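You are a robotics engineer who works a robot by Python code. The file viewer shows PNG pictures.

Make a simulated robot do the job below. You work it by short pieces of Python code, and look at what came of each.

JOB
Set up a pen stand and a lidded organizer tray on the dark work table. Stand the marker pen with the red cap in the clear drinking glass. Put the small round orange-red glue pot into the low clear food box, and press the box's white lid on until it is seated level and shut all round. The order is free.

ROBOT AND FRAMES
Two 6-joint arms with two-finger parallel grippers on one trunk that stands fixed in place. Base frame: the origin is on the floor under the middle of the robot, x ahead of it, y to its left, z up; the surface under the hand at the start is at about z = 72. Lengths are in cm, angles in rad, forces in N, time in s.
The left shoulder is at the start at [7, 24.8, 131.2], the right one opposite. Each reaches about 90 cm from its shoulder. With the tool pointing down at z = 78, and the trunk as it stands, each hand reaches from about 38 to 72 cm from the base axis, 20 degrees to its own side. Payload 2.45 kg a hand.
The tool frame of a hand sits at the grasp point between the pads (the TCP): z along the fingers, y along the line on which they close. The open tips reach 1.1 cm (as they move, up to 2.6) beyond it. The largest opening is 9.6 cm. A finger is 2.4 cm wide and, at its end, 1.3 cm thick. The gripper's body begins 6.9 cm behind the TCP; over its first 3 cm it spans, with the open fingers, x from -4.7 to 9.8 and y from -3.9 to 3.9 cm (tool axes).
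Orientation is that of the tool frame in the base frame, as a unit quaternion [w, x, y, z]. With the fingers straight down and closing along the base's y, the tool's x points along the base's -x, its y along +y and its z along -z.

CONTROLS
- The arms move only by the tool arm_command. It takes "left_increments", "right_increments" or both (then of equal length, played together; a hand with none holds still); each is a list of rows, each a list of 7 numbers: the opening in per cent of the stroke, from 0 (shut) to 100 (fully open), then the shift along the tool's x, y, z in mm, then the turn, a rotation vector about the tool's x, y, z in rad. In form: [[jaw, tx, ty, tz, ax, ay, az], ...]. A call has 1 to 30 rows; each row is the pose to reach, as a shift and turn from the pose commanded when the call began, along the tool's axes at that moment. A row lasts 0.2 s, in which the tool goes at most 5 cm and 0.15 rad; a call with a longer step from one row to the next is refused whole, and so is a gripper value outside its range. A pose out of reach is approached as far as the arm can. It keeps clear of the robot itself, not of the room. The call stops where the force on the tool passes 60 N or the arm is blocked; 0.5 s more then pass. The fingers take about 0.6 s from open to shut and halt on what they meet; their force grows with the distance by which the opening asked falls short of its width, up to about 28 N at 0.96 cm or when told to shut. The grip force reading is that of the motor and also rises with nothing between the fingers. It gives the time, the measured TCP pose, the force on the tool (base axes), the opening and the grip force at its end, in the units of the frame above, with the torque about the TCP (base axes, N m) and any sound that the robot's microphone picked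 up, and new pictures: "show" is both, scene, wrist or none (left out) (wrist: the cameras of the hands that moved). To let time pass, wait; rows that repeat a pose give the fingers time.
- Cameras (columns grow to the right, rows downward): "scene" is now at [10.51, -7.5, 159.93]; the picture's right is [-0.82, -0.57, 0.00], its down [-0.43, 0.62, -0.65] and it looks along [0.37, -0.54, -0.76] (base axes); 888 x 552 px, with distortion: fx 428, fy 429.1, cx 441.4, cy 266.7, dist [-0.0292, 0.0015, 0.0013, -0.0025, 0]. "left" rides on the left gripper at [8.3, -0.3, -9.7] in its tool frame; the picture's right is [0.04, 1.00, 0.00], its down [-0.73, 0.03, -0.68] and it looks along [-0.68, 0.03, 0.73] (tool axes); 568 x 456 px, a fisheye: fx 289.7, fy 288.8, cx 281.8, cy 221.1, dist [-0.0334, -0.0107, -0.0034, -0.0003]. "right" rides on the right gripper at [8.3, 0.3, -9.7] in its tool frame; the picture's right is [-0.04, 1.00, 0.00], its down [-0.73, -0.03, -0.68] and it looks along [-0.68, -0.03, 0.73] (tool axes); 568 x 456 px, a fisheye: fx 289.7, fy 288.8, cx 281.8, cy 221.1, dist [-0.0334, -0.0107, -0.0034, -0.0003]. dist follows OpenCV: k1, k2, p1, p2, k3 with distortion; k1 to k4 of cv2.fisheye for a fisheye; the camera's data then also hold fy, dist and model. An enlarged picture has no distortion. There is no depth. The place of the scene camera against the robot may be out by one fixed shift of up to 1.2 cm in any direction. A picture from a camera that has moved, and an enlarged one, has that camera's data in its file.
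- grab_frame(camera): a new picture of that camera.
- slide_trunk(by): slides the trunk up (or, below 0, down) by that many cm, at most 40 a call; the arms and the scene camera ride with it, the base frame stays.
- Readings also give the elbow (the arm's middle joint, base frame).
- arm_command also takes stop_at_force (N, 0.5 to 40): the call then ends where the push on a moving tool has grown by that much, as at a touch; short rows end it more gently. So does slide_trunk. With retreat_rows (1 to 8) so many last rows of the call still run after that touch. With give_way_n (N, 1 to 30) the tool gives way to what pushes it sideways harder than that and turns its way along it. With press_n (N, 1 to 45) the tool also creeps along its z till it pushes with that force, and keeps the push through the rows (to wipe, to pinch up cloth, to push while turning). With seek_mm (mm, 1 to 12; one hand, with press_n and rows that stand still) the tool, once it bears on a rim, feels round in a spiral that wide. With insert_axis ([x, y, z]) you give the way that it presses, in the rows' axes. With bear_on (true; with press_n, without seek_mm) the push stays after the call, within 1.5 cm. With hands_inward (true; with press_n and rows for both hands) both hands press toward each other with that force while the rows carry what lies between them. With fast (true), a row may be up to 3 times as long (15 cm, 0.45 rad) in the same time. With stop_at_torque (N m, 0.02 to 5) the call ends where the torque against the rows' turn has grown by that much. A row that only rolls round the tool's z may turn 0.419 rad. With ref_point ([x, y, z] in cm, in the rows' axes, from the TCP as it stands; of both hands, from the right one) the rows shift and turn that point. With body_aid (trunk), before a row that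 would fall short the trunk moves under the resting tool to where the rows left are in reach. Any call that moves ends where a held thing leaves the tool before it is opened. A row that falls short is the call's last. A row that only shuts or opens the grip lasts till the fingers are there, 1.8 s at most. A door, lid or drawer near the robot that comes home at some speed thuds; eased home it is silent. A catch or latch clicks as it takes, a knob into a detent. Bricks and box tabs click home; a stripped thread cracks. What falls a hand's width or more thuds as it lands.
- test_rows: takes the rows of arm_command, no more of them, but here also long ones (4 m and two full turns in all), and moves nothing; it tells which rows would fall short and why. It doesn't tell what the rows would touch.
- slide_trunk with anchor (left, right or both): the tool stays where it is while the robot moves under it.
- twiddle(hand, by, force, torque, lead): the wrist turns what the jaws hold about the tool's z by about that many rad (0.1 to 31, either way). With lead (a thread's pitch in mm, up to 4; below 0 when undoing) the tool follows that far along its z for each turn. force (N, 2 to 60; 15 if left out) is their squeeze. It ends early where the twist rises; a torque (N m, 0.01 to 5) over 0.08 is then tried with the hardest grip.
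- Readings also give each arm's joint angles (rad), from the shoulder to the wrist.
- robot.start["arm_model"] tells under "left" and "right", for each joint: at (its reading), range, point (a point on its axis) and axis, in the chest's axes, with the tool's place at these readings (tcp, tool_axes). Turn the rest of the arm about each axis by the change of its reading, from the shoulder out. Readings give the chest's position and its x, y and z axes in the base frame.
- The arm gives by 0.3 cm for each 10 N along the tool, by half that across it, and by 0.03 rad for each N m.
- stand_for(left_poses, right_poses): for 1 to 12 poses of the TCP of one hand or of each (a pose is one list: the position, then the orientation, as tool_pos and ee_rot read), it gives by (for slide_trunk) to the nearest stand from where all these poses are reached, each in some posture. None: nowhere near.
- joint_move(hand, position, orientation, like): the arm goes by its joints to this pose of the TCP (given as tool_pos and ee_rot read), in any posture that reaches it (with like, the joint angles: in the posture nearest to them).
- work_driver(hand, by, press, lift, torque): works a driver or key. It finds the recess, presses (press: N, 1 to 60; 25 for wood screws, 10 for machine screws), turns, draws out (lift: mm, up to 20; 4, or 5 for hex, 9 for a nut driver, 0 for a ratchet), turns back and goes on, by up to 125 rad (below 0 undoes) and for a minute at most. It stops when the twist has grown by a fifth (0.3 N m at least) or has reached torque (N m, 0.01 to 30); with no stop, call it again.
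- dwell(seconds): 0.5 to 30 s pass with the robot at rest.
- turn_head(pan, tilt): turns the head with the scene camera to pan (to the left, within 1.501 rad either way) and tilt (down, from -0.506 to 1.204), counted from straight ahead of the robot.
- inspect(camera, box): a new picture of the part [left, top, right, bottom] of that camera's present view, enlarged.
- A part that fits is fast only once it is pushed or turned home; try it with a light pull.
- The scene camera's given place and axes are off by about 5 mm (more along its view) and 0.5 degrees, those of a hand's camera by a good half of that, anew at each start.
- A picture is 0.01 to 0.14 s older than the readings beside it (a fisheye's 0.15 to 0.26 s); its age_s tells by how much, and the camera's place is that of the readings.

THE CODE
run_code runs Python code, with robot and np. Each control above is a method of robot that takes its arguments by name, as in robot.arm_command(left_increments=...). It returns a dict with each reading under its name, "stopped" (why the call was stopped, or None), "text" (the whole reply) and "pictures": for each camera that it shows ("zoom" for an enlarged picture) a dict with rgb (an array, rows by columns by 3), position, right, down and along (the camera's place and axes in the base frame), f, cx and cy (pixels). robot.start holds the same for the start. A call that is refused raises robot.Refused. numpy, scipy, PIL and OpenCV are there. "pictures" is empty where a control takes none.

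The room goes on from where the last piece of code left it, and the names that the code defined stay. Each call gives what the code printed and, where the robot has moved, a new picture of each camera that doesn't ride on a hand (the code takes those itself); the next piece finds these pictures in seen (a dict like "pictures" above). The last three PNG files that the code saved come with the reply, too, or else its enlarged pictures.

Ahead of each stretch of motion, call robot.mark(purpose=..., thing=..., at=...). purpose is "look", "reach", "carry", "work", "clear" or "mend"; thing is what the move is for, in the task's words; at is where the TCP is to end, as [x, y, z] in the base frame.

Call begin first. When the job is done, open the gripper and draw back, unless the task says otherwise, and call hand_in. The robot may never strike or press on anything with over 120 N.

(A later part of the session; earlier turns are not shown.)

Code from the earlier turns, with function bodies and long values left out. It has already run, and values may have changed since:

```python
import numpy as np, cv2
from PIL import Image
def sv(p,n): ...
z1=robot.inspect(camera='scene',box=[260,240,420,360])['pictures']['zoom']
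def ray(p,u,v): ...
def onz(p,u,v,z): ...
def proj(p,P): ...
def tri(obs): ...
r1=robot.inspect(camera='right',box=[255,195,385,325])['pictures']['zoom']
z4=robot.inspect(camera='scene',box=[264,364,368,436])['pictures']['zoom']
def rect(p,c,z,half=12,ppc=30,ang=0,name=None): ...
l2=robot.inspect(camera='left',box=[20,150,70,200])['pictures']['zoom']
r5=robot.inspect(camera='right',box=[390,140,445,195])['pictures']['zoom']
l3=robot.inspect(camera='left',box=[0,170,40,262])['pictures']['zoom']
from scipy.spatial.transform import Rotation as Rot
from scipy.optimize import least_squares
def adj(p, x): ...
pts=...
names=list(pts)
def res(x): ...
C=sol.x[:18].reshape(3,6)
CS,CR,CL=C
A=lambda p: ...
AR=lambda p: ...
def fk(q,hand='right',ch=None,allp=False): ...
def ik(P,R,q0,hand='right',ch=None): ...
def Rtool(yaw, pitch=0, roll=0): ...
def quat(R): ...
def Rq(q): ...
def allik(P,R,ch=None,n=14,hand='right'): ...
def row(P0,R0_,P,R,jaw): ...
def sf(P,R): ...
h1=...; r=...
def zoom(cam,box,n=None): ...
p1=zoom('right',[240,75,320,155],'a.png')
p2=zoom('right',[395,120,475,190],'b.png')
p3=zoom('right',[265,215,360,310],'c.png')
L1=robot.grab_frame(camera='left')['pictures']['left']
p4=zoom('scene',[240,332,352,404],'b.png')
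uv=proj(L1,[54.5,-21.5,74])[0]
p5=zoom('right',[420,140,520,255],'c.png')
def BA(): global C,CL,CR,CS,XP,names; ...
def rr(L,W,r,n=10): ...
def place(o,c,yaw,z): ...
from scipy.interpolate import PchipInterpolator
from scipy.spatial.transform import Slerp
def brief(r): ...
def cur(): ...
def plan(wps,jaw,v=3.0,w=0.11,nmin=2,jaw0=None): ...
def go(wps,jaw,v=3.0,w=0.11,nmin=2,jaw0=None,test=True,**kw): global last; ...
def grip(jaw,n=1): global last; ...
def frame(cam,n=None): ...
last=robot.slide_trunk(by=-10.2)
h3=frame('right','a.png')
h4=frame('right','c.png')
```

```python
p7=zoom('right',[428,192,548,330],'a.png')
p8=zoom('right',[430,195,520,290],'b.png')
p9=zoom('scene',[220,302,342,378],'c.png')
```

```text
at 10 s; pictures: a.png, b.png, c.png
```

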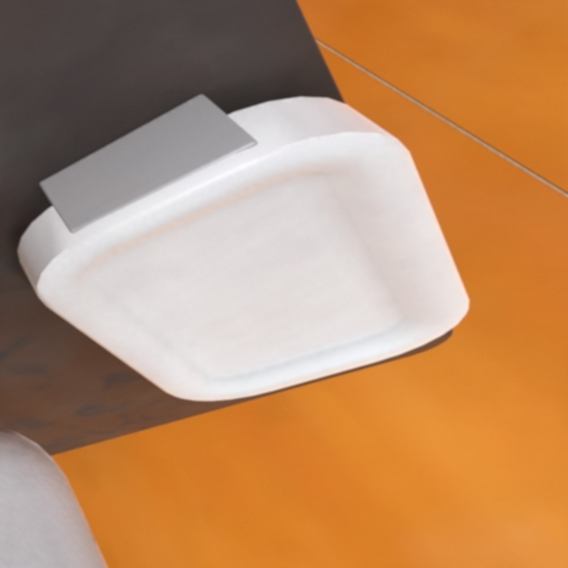

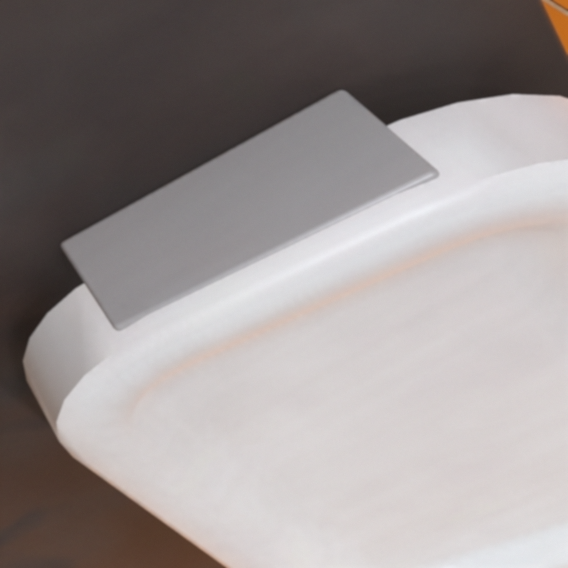

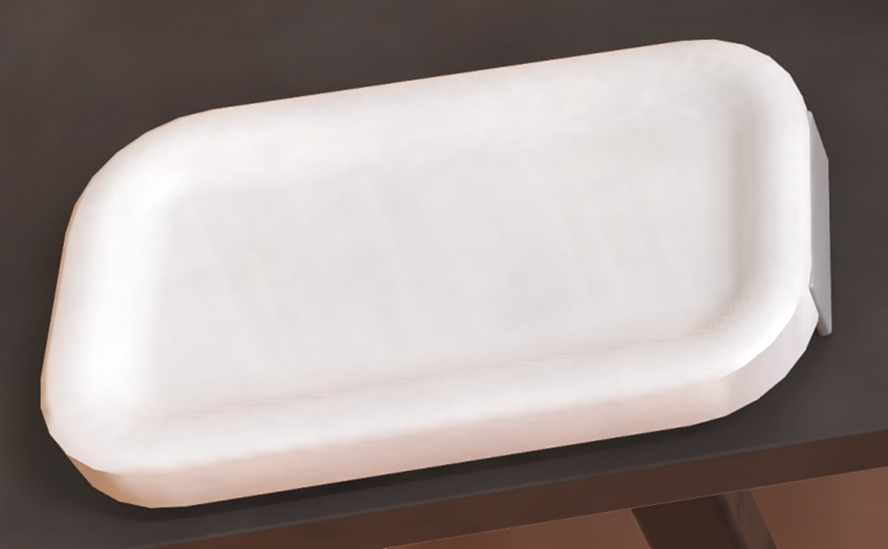

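```python
robot.mark(purpose='carry',thing='glue pot',at=[59.3,-65.6,75.7])
go([([43.9,-42,79],None),([49,-50,84.5],None),([59.3,-65.6,84.5],Rtool(-3))],0,v=3.2)
h5=frame('right','a.png')
b1=zoom('right',[130,40,430,230],'b.png')
```

```text
t 10.9 stopped: stopped in row 6 (right hand): the held thing left the tool; the commanded pose is now the measured one pos [47.14, -47.28, 83.59] rot [-0.001, 0.025, 1.0, 0.004] F [-0.5, 0.0, 0.3] T [0.05, -0.04, 0.01] gap 0.0 grip 19.4 q [2.515, 0.812, 0.0, 1.883, -1.025, -0.752, 0.375] chest [0.42, -0.23, 106.95]
  > right joints allow a turn about the tool's z of: [2.618, -3.316]
  > heard: thud
  > stopped in row 6 (right hand): the held thing left the tool; the commanded pose is now the measured one
at 11 s; pictures: scene, a.png, b.png
```

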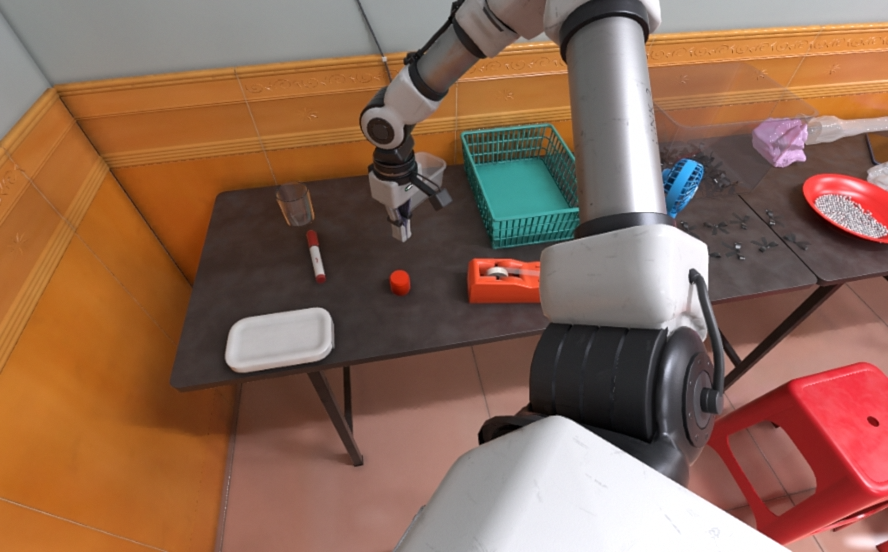

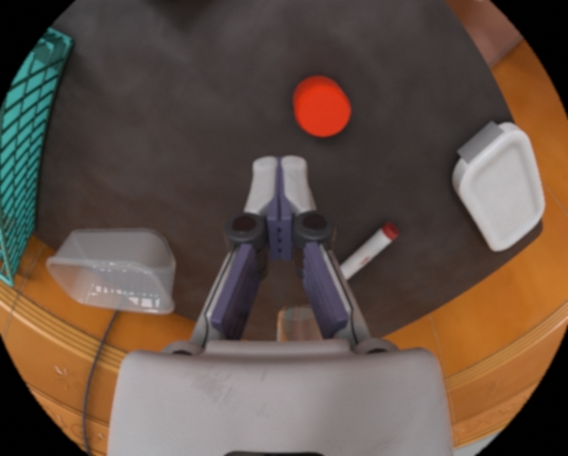

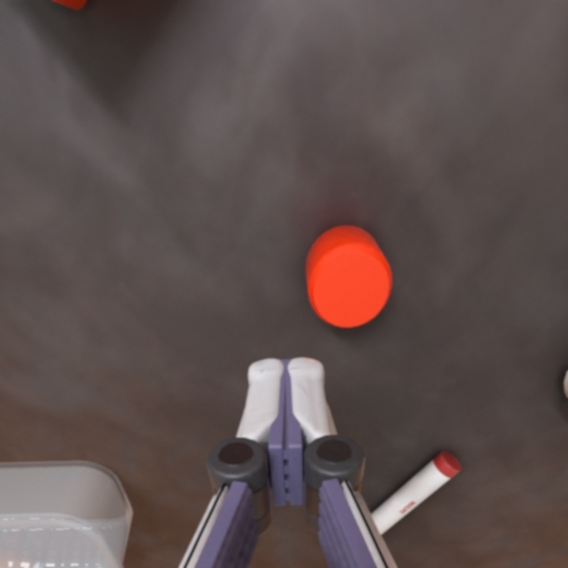

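```python
Image.fromarray(np.asarray(h4['rgb'])[120:280,170:390].astype(np.uint8)).resize((880,640),Image.BICUBIC).save('a.png')
b2=zoom('right',[280,65,360,145],'b.png')
b3=zoom('scene',[360,210,450,305],'c.png')
print(plan([([43.9,-42,89],None)],0)[:2])
```

```text
[[0.0, 6.960866843100289, 10.2170145222381, -10.627764662494219, -1.7494227593896632e-18, 4.6093279262072e-19, 2.08200698435107e-18], [0.0, 17.55814447124951, 25.771476612015096, -26.807555949080683, -1.7494227593896632e-18, 4.6093279262072e-19, 2.08200698435107e-18]]
at 11 s; pictures: a.png, b.png, c.png
```

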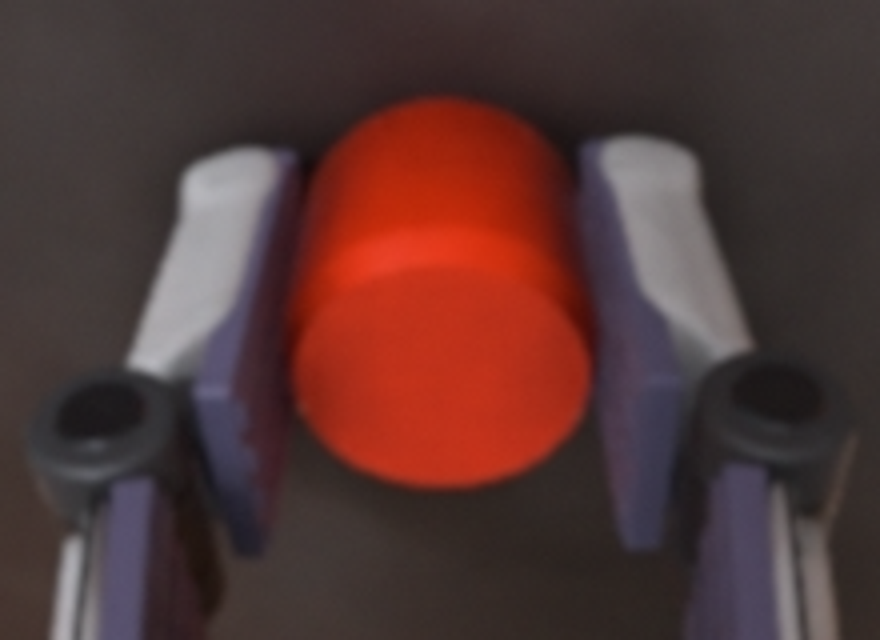

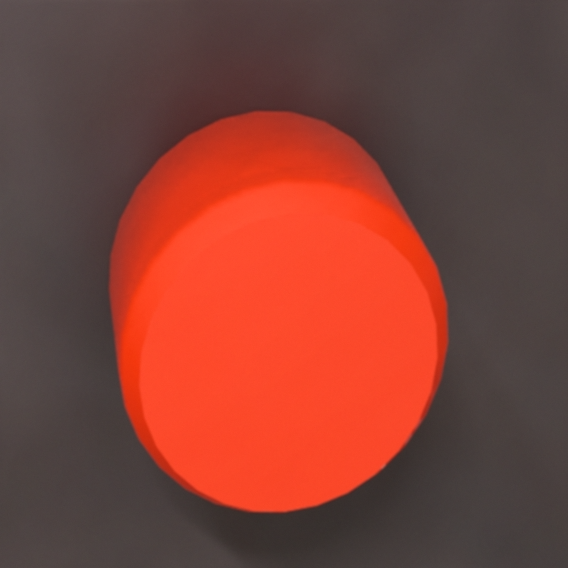

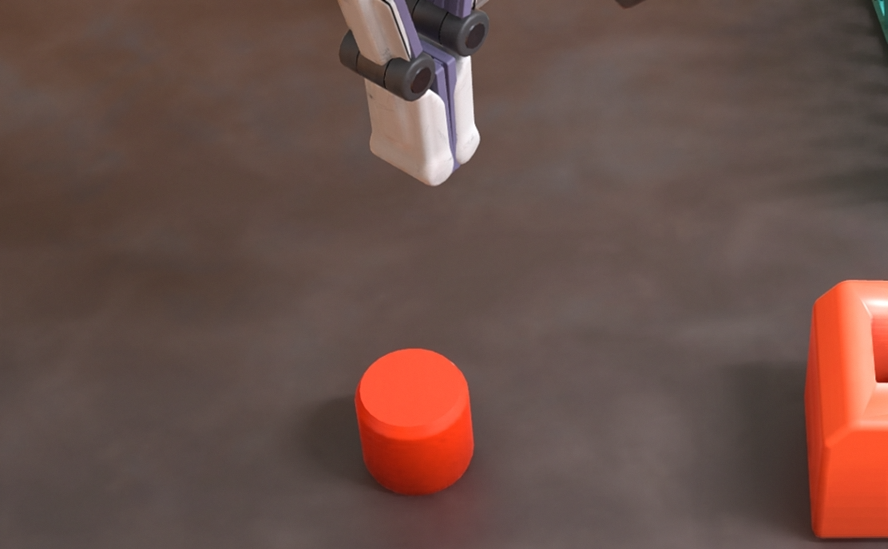

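```python
print('pot now',tri([(AR(b2),288,362),(A(b3),413,388)]),onz(AR(b2),288,362,75.5))
P4=np.array([43.52,-41.32,75.39]);R4=Rq([-0.002,0.025,1.0,0.001])
def intool(p,u,v,P,R,ax,val):
    o,d=ray(p,u,v);o=R.T@(o-P);d=R.T@d;return o+d*(val-o[ax])/d[ax]
def sym(p,a,b,P,R,w):
    # two mirror points w apart
    o,d1=ray(p,*a);o,d2=ray(p,*b);o=R.T@(o-P);d1=R.T@d1;d2=R.T@d2
    d1=d1/np.hypot(d1[0],d1[2]);d2=d2/np.hypot(d2[0],d2[2]);t=w/abs(d2[1]-d1[1]);return o+t*d1,o+t*d2
f4=lambda u,v:(170+u/4-.375,120+v/4-.375)
for a,b in [((297,153),(582,146)),((228,387),(650,378)),((265,552),(620,545))]:
    print(sym(AR(h4),f4(*a),f4(*b),P4,R4,3.55))
print('pot top in tool',intool(AR(h4),*f4(442,375),P4,R4,2,-0.1))
P3=np.array([43.44,-41.28,75.43]);R3=Rq([0,0.025,1,-0.001])
for a,b in [((175,180),(386,174)),((184,215),(379,209)),((160,285),(406,280))]:
    print('open',sym(AR(h3),a,b,P3,R3,9.6),sym(h3,a,b,P3,R3,9.6))
b4=zoom('right',[60,215,185,320],'a.png')
b5=zoom('right',[445,112,550,255],'b.png')
b6=zoom('right',[230,145,330,270],'c.png')
```

```text
pot now (array([ 46.15, -44.08,  73.76]), [np.float64(0.28648005700101203), np.float64(0.2864800570010242)]) [ 45.79 -44.23  75.5 ]
(array([ 1.16, -1.77,  3.09]), array([1.13, 1.78, 3.07]))
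(array([ 1.95, -1.73, -2.23]), array([ 1.93,  1.82, -2.25]))
(array([-0.46, -1.79, -2.01]), array([-0.48,  1.76, -2.02]))
pot top in tool [ 0.17  0.01 -0.1 ]
open (array([ 1.43, -4.94,  0.82]), array([1.4 , 4.66, 0.8 ])) (array([ 1.43, -5.07,  0.73]), array([1.38, 4.53, 0.69]))
open (array([-0.58, -4.97,  0.67]), array([-0.58,  4.63,  0.68])) (array([-0.58, -5.1 ,  0.56]), array([-0.59,  4.5 ,  0.56]))
open (array([-0.46, -4.93, -3.68]), array([-0.48,  4.67, -3.71])) (array([-0.43, -5.05, -3.79]), array([-0.44,  4.55, -3.82]))
at 11 s; pictures: a.png, b.png, c.png
```

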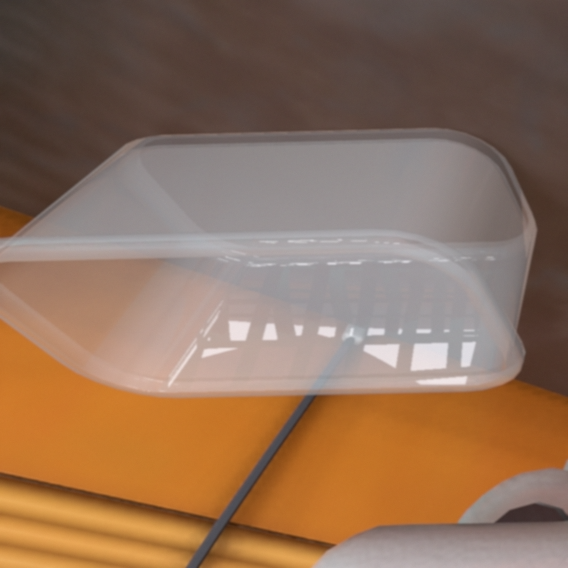

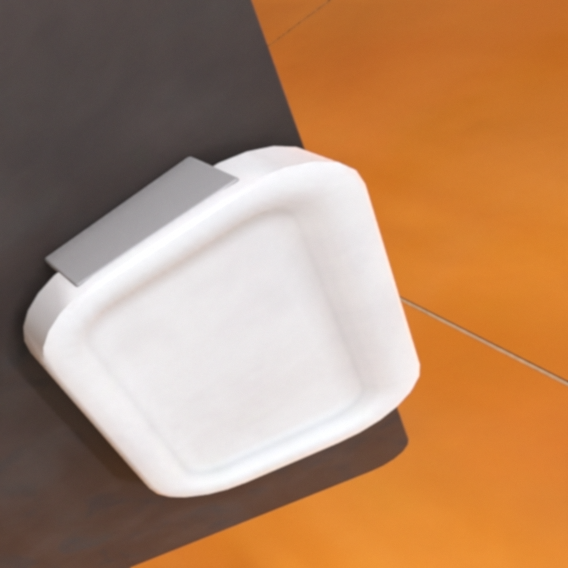

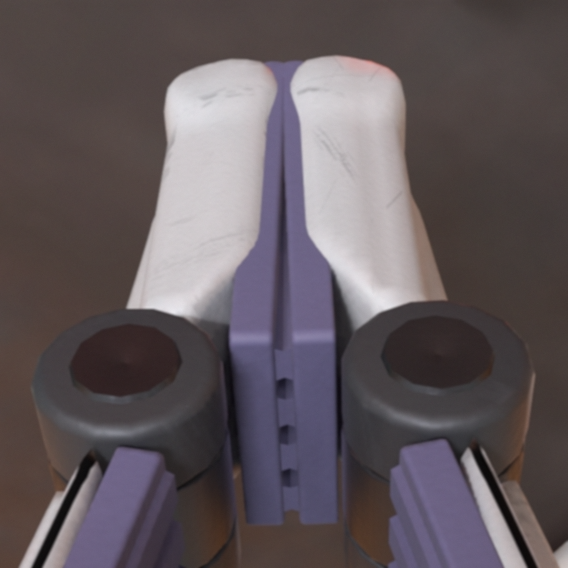

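```python
print(onz(A(b3),413,388,75.5),onz(AR(b2),288,362,75.5),onz(AR(b1),348,287,75.5))
print(b1['position'],b2['position'],b5['position'],b3['position'],p9['position'],p4['position'])
for p,uv in [(b5,(190,157)),(p8,(343,90)),(p2,(279,181)),(r5,(290,142))]: print(onz(AR(p),*uv,72.27))
for p,uv in [(p9,(830,333)),(p4,(818,337)),(z4,(752,330))]: print(onz(A(p),*uv,72.27))
print('dia',np.linalg.norm(onz(AR(b2),139,390,75.5)-onz(AR(b2),437,335,75.5)),np.linalg.norm(onz(AR(p1),145,349,75.5)-onz(AR(p1),417,349,75.5)))
b7=zoom('scene',[220,260,420,380],'a.png')
```

```text
[ 44.84 -43.03  75.5 ] [ 45.79 -44.23  75.5 ] [ 45.69 -44.36  75.5 ]
[ 38.88 -46.66  93.45] [ 38.88 -46.66  93.45] [ 38.88 -46.66  93.45] [ 10.51  -7.47 135.69] [ 10.52  -7.41 135.69] [ 10.53  -7.39 145.89]
[ 47.11 -27.17  72.27]
[ 45.95 -26.63  72.27]
[ 46.08 -26.4   72.27]
[ 46.06 -26.38  72.27]
[ 46.17 -26.44  72.27]
[ 46.11 -26.41  72.27]
[ 46.04 -26.37  72.27]
dia 3.3365093863115938 3.204478179403739
at 11 s; pictures: a.png
```

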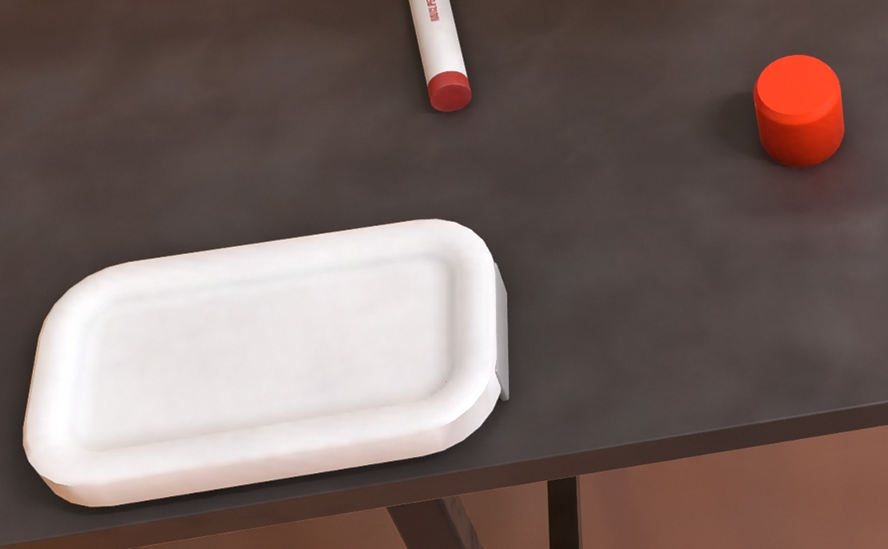

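```python
import time
time.sleep(0.5)
rr_=robot.inspect(camera='right',box=[280,65,360,145]);b8=rr_['pictures']['zoom'];sv(b8,'a.png');print(rr_['text'][:600]);print(b8['position'],b8['age_s'])
```

```text
5.47 times; it has an f, cx and cy of its own
[ 38.88 -46.66  93.45] 0.23
at 11 s; pictures: a.png
```

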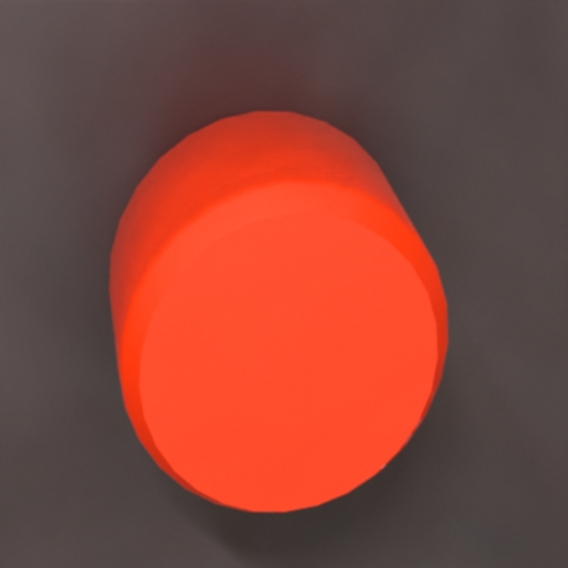

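```python
robot.mark(purpose='mend',thing='glue pot',at=[44.75,-43.0,75.0])
go([([44.9,-43.3,80],Rtool(-3)),([44.75,-43.0,75.0],None)],75,v=2.0,jaw0=40)
h6=frame('right','a.png')
b9=zoom('right',[200,130,360,280],'b.png')
```

```text
t 13.0 stopped: None pos [44.78, -42.96, 75.05] rot [-0.003, 0.024, 1.0, -0.001] F [-0.4, -0.3, 0.1] T [-0.01, 0.04, -0.03] gap 7.14 grip 0.1 q [2.281, 0.703, 0.0, 1.984, -1.23, -0.466, 0.672] chest [0.44, -0.18, 106.95]
  > right joints allow a turn about the tool's z of: [2.269, -3.665]
at 13 s; pictures: scene, a.png, b.png
```

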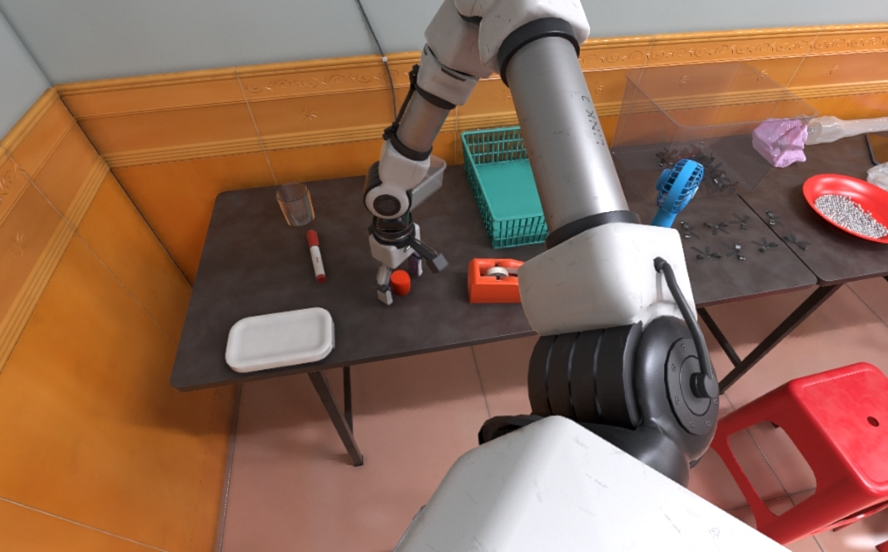

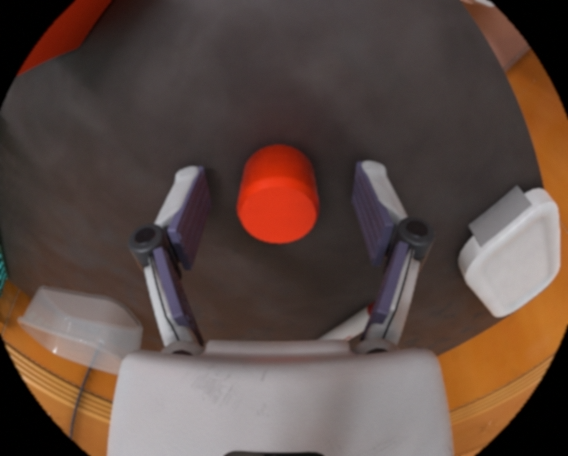

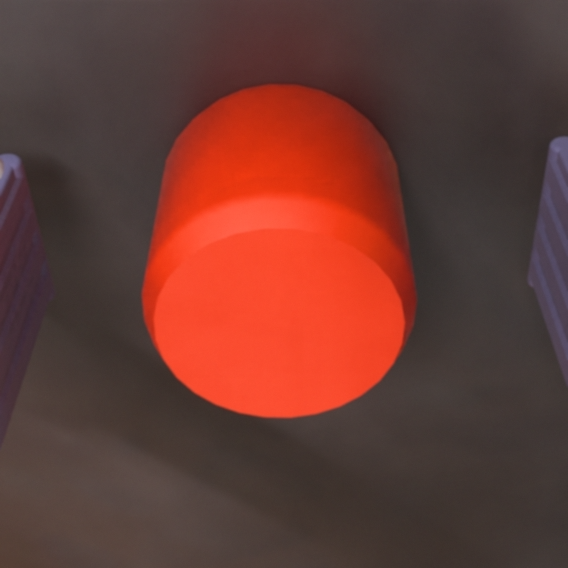

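```python
P,R=cur();print('pot in tool',intool(AR(b9),279,323,P,R,2,-0.45))
grip(0)
c1=zoom('right',[200,130,360,280],'a.png')
robot.mark(purpose='carry',thing='glue pot',at=[59.3,-65.6,75.3])
go([([44.78,-42.98,77.2],None)],0,v=0.7)
c2=zoom('right',[200,130,360,280],'b.png')
c3=zoom('scene',[360,230,450,315],'c.png')
```

```text
pot in tool [ 0.29 -0.22 -0.45]
t 14.2 stopped: None pos [44.76, -42.97, 75.04] rot [-0.002, 0.025, 1.0, -0.002] F [-1.0, 0.1, 1.1] T [-0.02, -0.03, 0.0] gap 3.52 grip 27.5 q [2.279, 0.703, 0.0, 1.988, -1.243, -0.464, 0.684] chest [0.42, -0.18, 106.95]
  > right joints allow a turn about the tool's z of: [2.269, -3.665]
t 15.6 stopped: None pos [44.73, -43.04, 77.3] rot [-0.002, 0.025, 1.0, -0.002] F [0.1, -0.4, 0.1] T [-0.01, -0.02, 0.01] gap 3.52 grip 27.5 q [2.351, 0.723, 0.0, 2.007, -1.215, -0.524, 0.653] chest [0.43, -0.18, 106.95]
  > right joints allow a turn about the tool's z of: [2.269, -3.665]
at 16 s; pictures: scene, a.png, b.png, c.png
```

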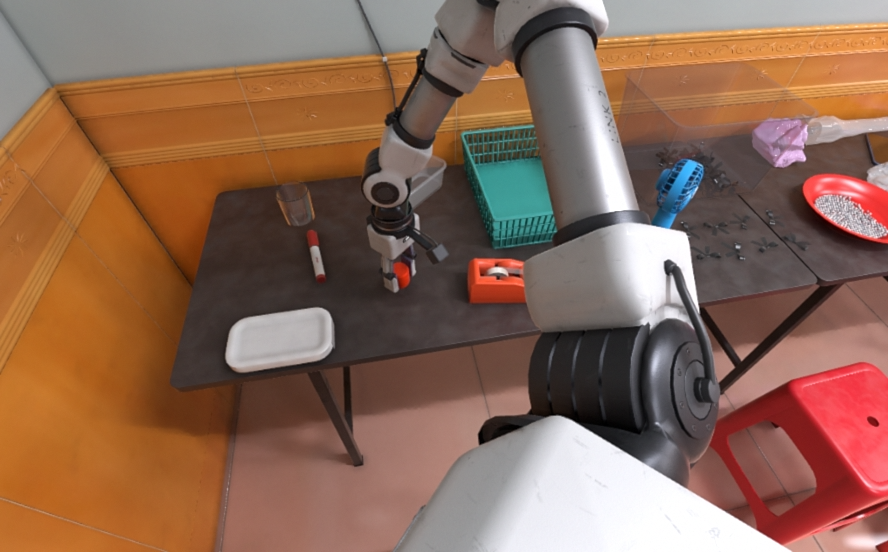

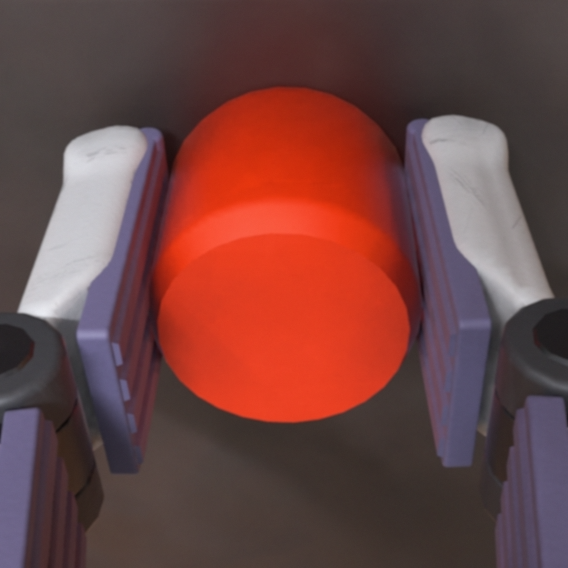

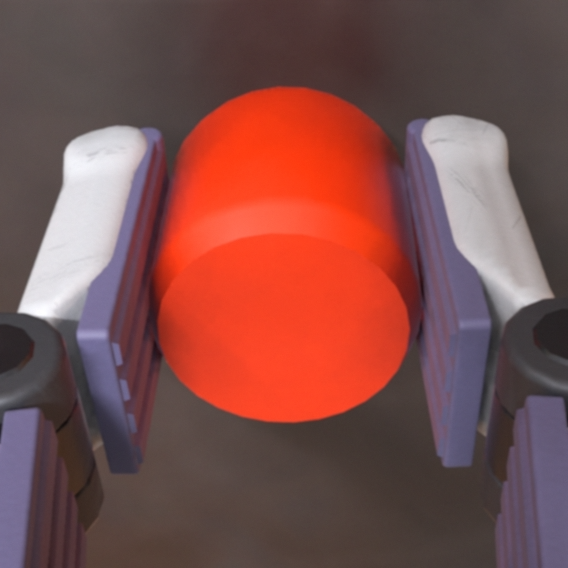

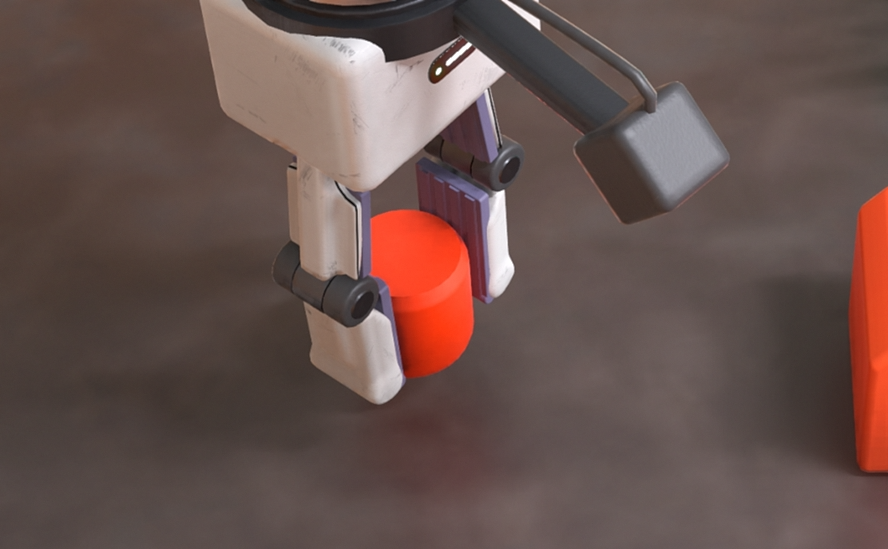

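```python
go([([50,-51,82.8],None),([54,-57,83.8],None),([59.3,-65.6,83.8],Rtool(-3))],0,v=2.2)
h7=frame('right','a.png')
d1=zoom('right',[120,50,440,260],'b.png')
```

```text
t 19.5 stopped: None pos [59.11, -65.73, 83.72] rot [0.002, 0.029, 1.0, 0.0] F [-0.1, -0.8, -0.2] T [-0.01, -0.01, 0.02] gap 3.52 grip 27.9 q [1.988, 0.721, 0.0, 0.789, -0.298, -1.114, -0.487] chest [0.46, -0.11, 106.99]
  > right joints allow a turn about the tool's z of: [3.491, -2.443]
at 20 s; pictures: scene, a.png, b.png
```

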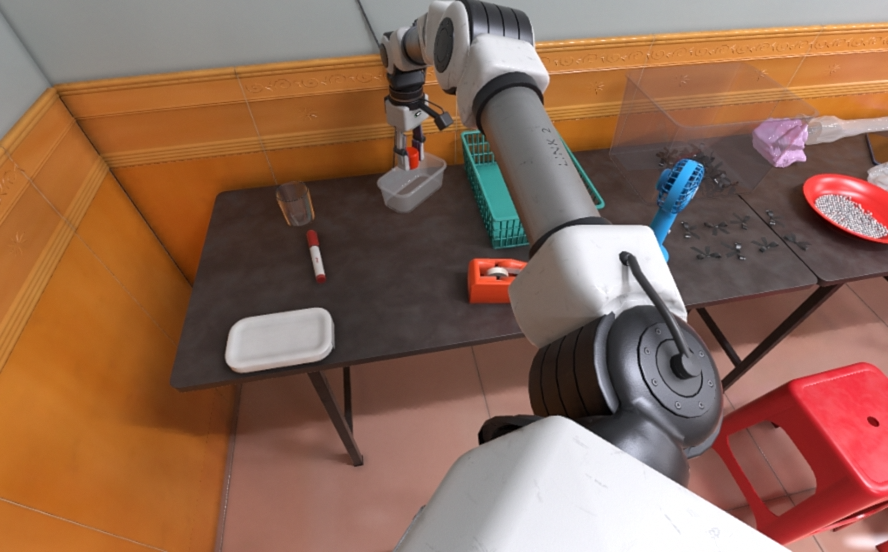

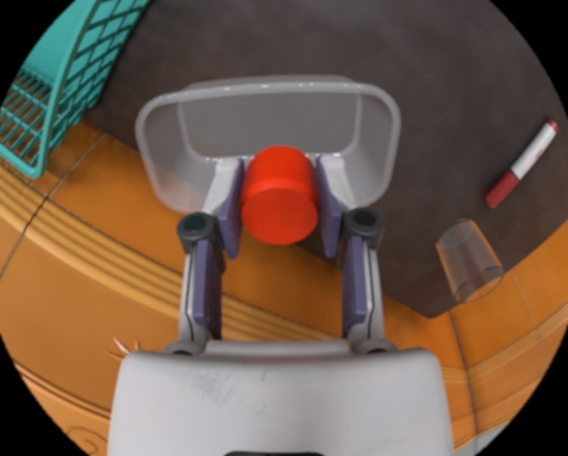

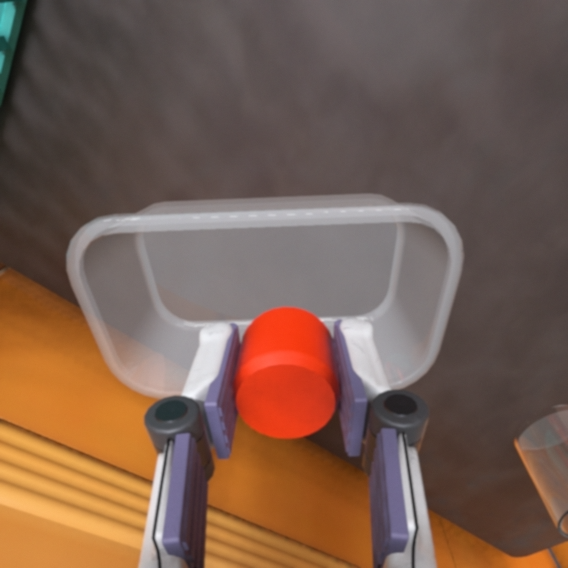

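```python
d2=zoom('scene',[365,140,460,220])
d3=zoom('right',[425,205,515,310],'c.png')
d4=zoom('right',[478,112,565,215])
d5=zoom('right',[300,65,410,215]);d6=zoom('right',[128,70,260,220])
rect(AR(d1),[59.3,-66],78.2,ang=np.radians(86.7),name='a.png',half=10,ppc=40);
rect(A(d2),[59.3,-66],78.2,ang=np.radians(86.7),name='b.png',half=10,ppc=40);
```

```text
at 20 s; pictures: c.png, a.png, b.png
```

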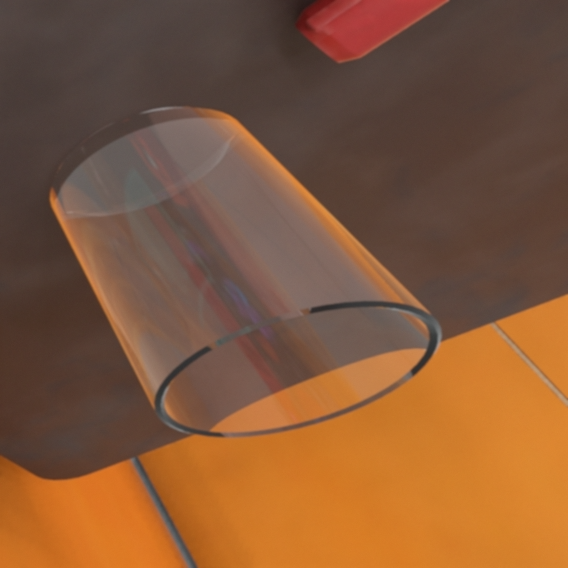

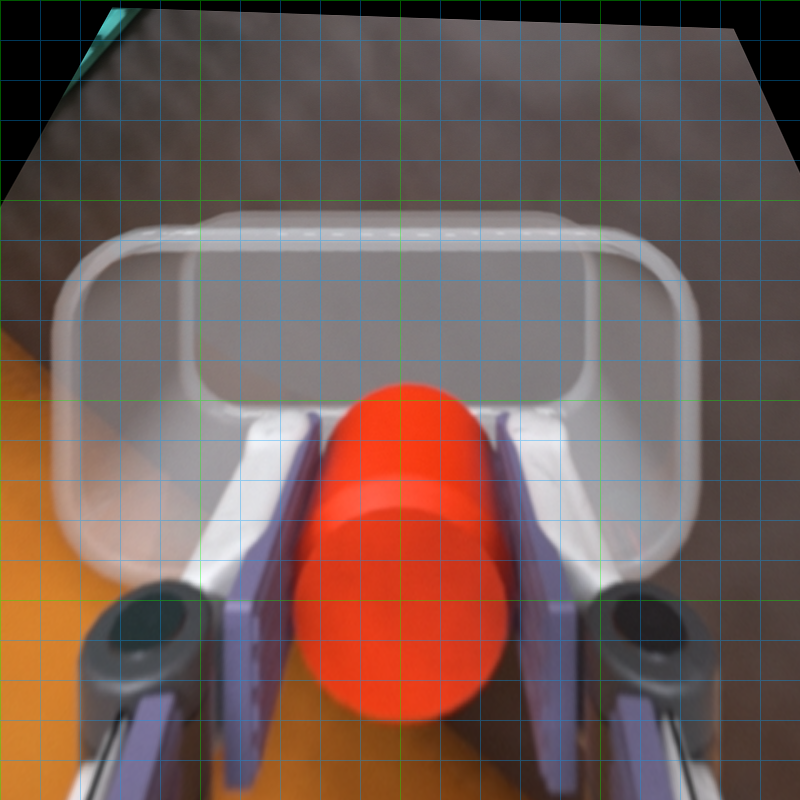

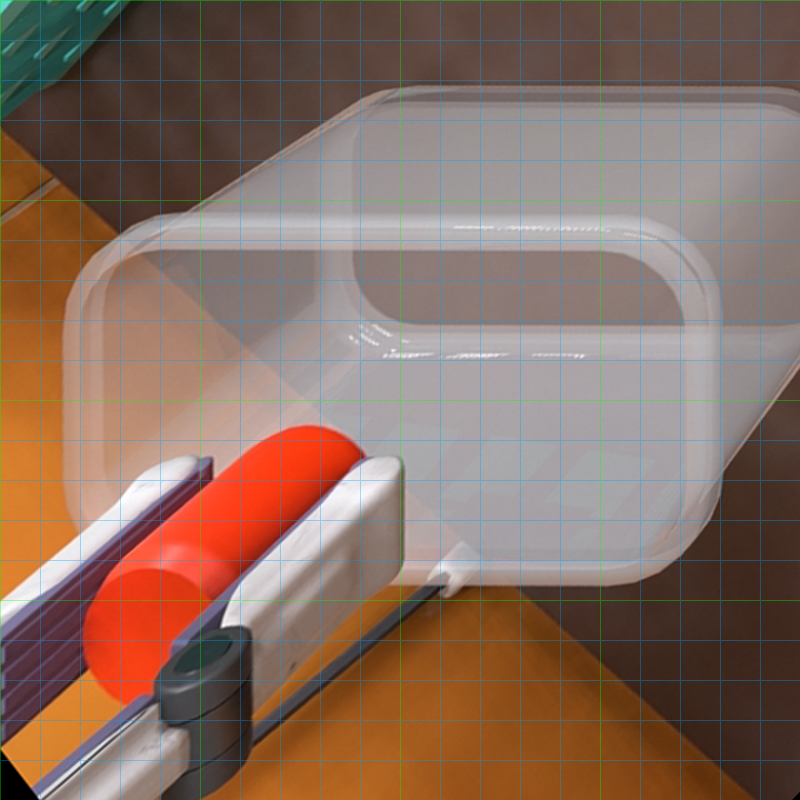

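```python
go([([59.45,-66.2,76.2],Rtool(-3.2))],0,v=2.0)
go([([59.45,-66.2,75.15],Rtool(-3.2))],0,v=0.25,stop_at_force=2.5)
e1=zoom('right',[100,90,460,340],'a.png');e2=zoom('scene',[365,140,460,220],'b.png')
```

```text
t 21.0 stopped: None pos [59.69, -66.25, 76.0] rot [0.0, 0.027, 1.0, 0.001] F [0.7, -0.2, -0.2] T [-0.02, 0.02, 0.0] gap 3.52 grip 28.0 q [1.749, 0.693, 0.0, 0.628, -0.126, -1.079, -0.569] chest [0.47, -0.11, 106.99]
  > right joints allow a turn about the tool's z of: [3.491, -2.443]
t 22.6 stopped: stopped in row 5 (right hand): the force on the tool changed by as much as was asked; the commanded pose now lies on the row's line, as far along as the tool got pos [59.42, -66.0, 75.42] rot [0.0, 0.027, 1.0, 0.001] F [-0.1, 0.4, -0.5] T [0.0, 0.0, 0.01] gap 3.52 grip 27.6 q [1.744, 0.695, 0.0, 0.644, -0.124, -1.061, -0.571] chest [0.46, -0.11, 106.99]
  > right joints allow a turn about the tool's z of: [3.491, -2.443]
  > stopped in row 5 (right hand): the force on the tool changed by as much as was asked; the commanded pose now lies on the row's line, as far along as the tool got
at 23 s; pictures: scene, a.png, b.png
```

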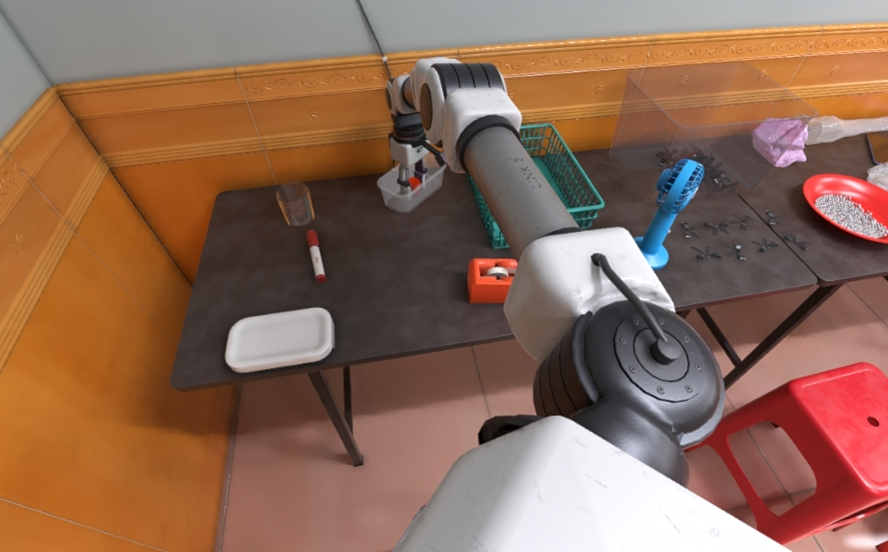

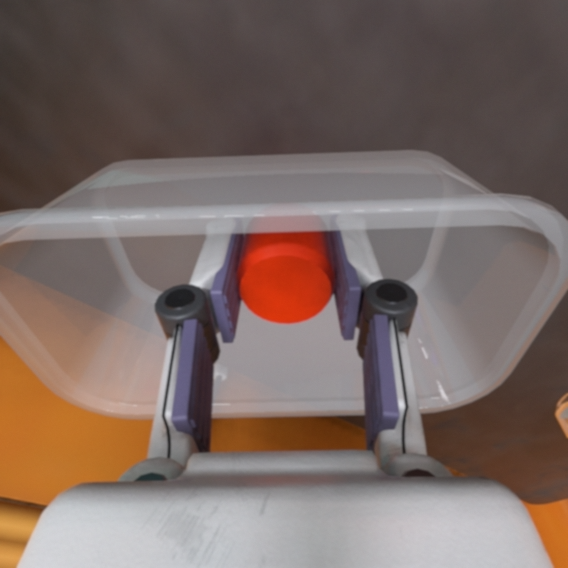

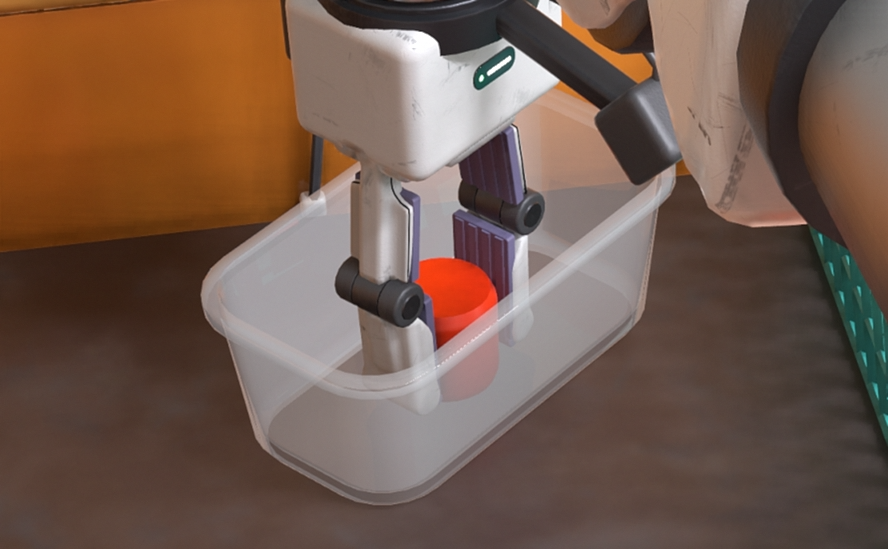

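```python
print('glass rim',tri([(A(z1),344,133),(AR(r1),169,452),(adj(l3,CL),98,484),(AR(d3),298,369)]))
e3=zoom('scene',[262,175,352,290])
rect(AR(p3),[65,-41],73.0,ang=np.radians(-36),name='a.png',half=10,ppc=40);
rect(AR(d4),[65,-41],73.0,ang=np.radians(-36),name='b.png',half=10,ppc=40);
ims=[]
for p in (A(z1),AR(r1),AR(d3),A(e3)):
    rect(p,[74.5,-45.7],80.0,name='t.png',half=5,ppc=40);ims.append(np.array(Image.open('t.png')))
import os;os.remove('t.png')
Image.fromarray(np.vstack([np.hstack(ims[:2]),np.hstack(ims[2:])])).save('c.png')
```

```text
glass rim (array([ 74.51, -45.65,  79.95]), [np.float64(0.016703215589470268), np.float64(0.03406270629567083), np.float64(0.027648396641071632), np.float64(0.03443109611631648)])
at 23 s; pictures: a.png, b.png, c.png
```

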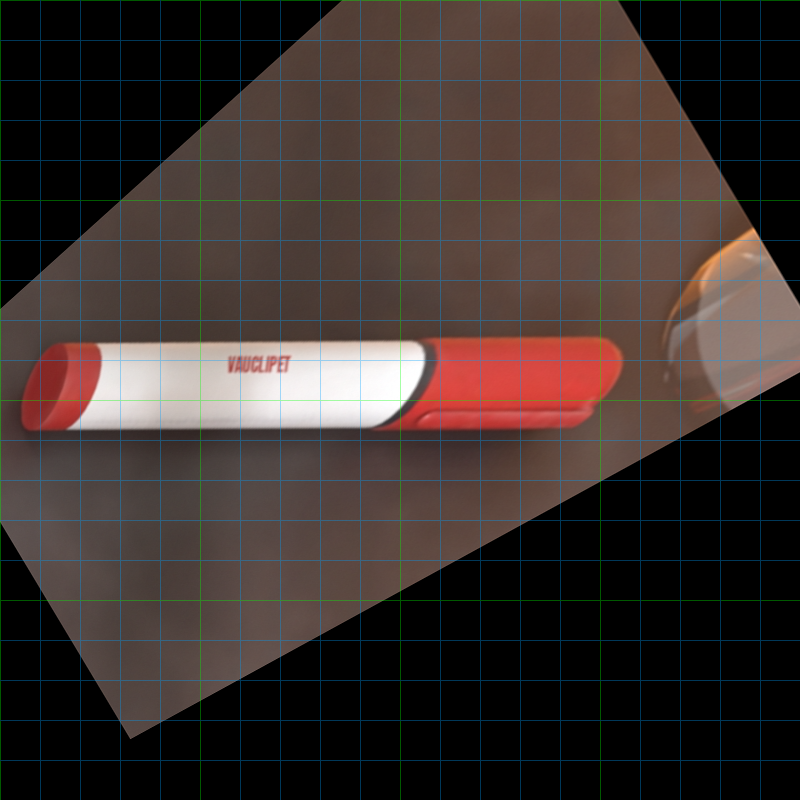

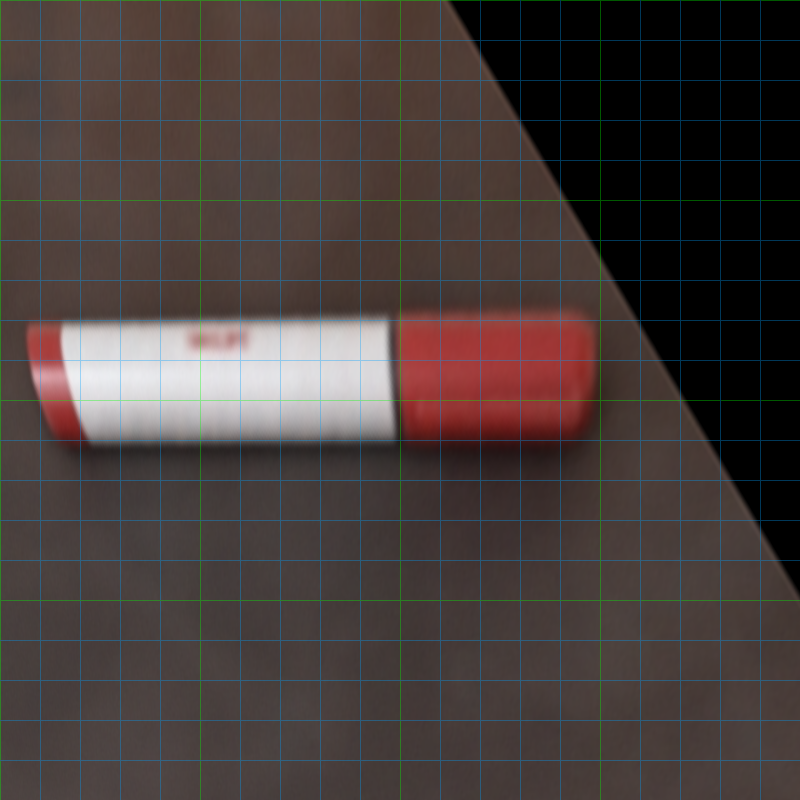

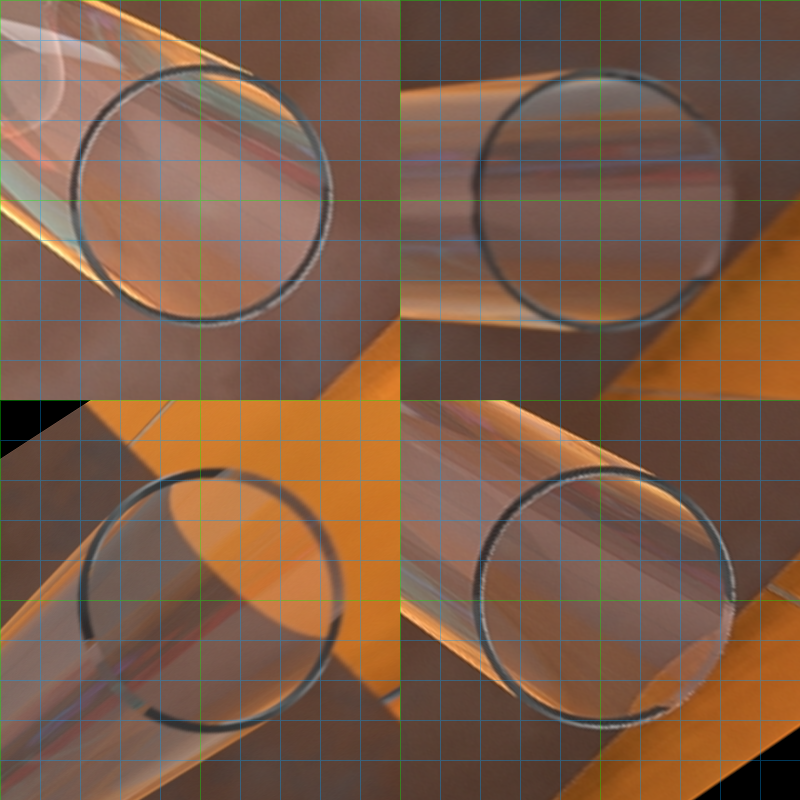

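```python
robot.mark(purpose='clear',thing='glue pot',at=[59.4,-66.0,83])
grip(54)
G=np.array([66.39,-41.47,74.95])
robot.mark(purpose='reach',thing='marker pen',at=list(map(float,G)))
go([([59.42,-66.0,80.5],None),([59.8,-63.5,83.8],Rtool(-5)),([64,-48,83.5],Rtool(-30)),([G[0],G[1],79.5],Rtool(-35.6))],54,v=2.8)
h8=frame('right','a.png')
f1=zoom('right',[170,10,400,330],'b.png')
rect(AR(f1),G,73.0,ang=np.radians(-35.6),name='c.png',half=10,ppc=40);
```

```text
t 23.2 stopped: None pos [59.38, -66.05, 75.46] rot [-0.001, 0.027, 1.0, 0.002] F [0.9, 0.0, -0.4] T [-0.01, 0.04, -0.01] gap 5.15 grip 0.1 q [1.742, 0.695, 0.0, 0.641, -0.122, -1.065, -0.572] chest [0.46, -0.11, 106.99]
  > right joints allow a turn about the tool's z of: [3.491, -2.443]
t 27.4 stopped: None pos [66.33, -41.59, 79.61] rot [0.0, 0.304, 0.953, -0.001] F [-0.1, -0.3, -0.4] T [0.01, 0.03, 0.02] gap 5.15 grip 0.1 q [1.991, 0.314, 0.0, 1.127, -0.171, -0.846, 0.443] chest [0.55, -0.09, 106.89]
  > right joints allow a turn about the tool's z of: [2.443, -3.316]
at 27 s; pictures: scene, a.png, b.png, c.png
```

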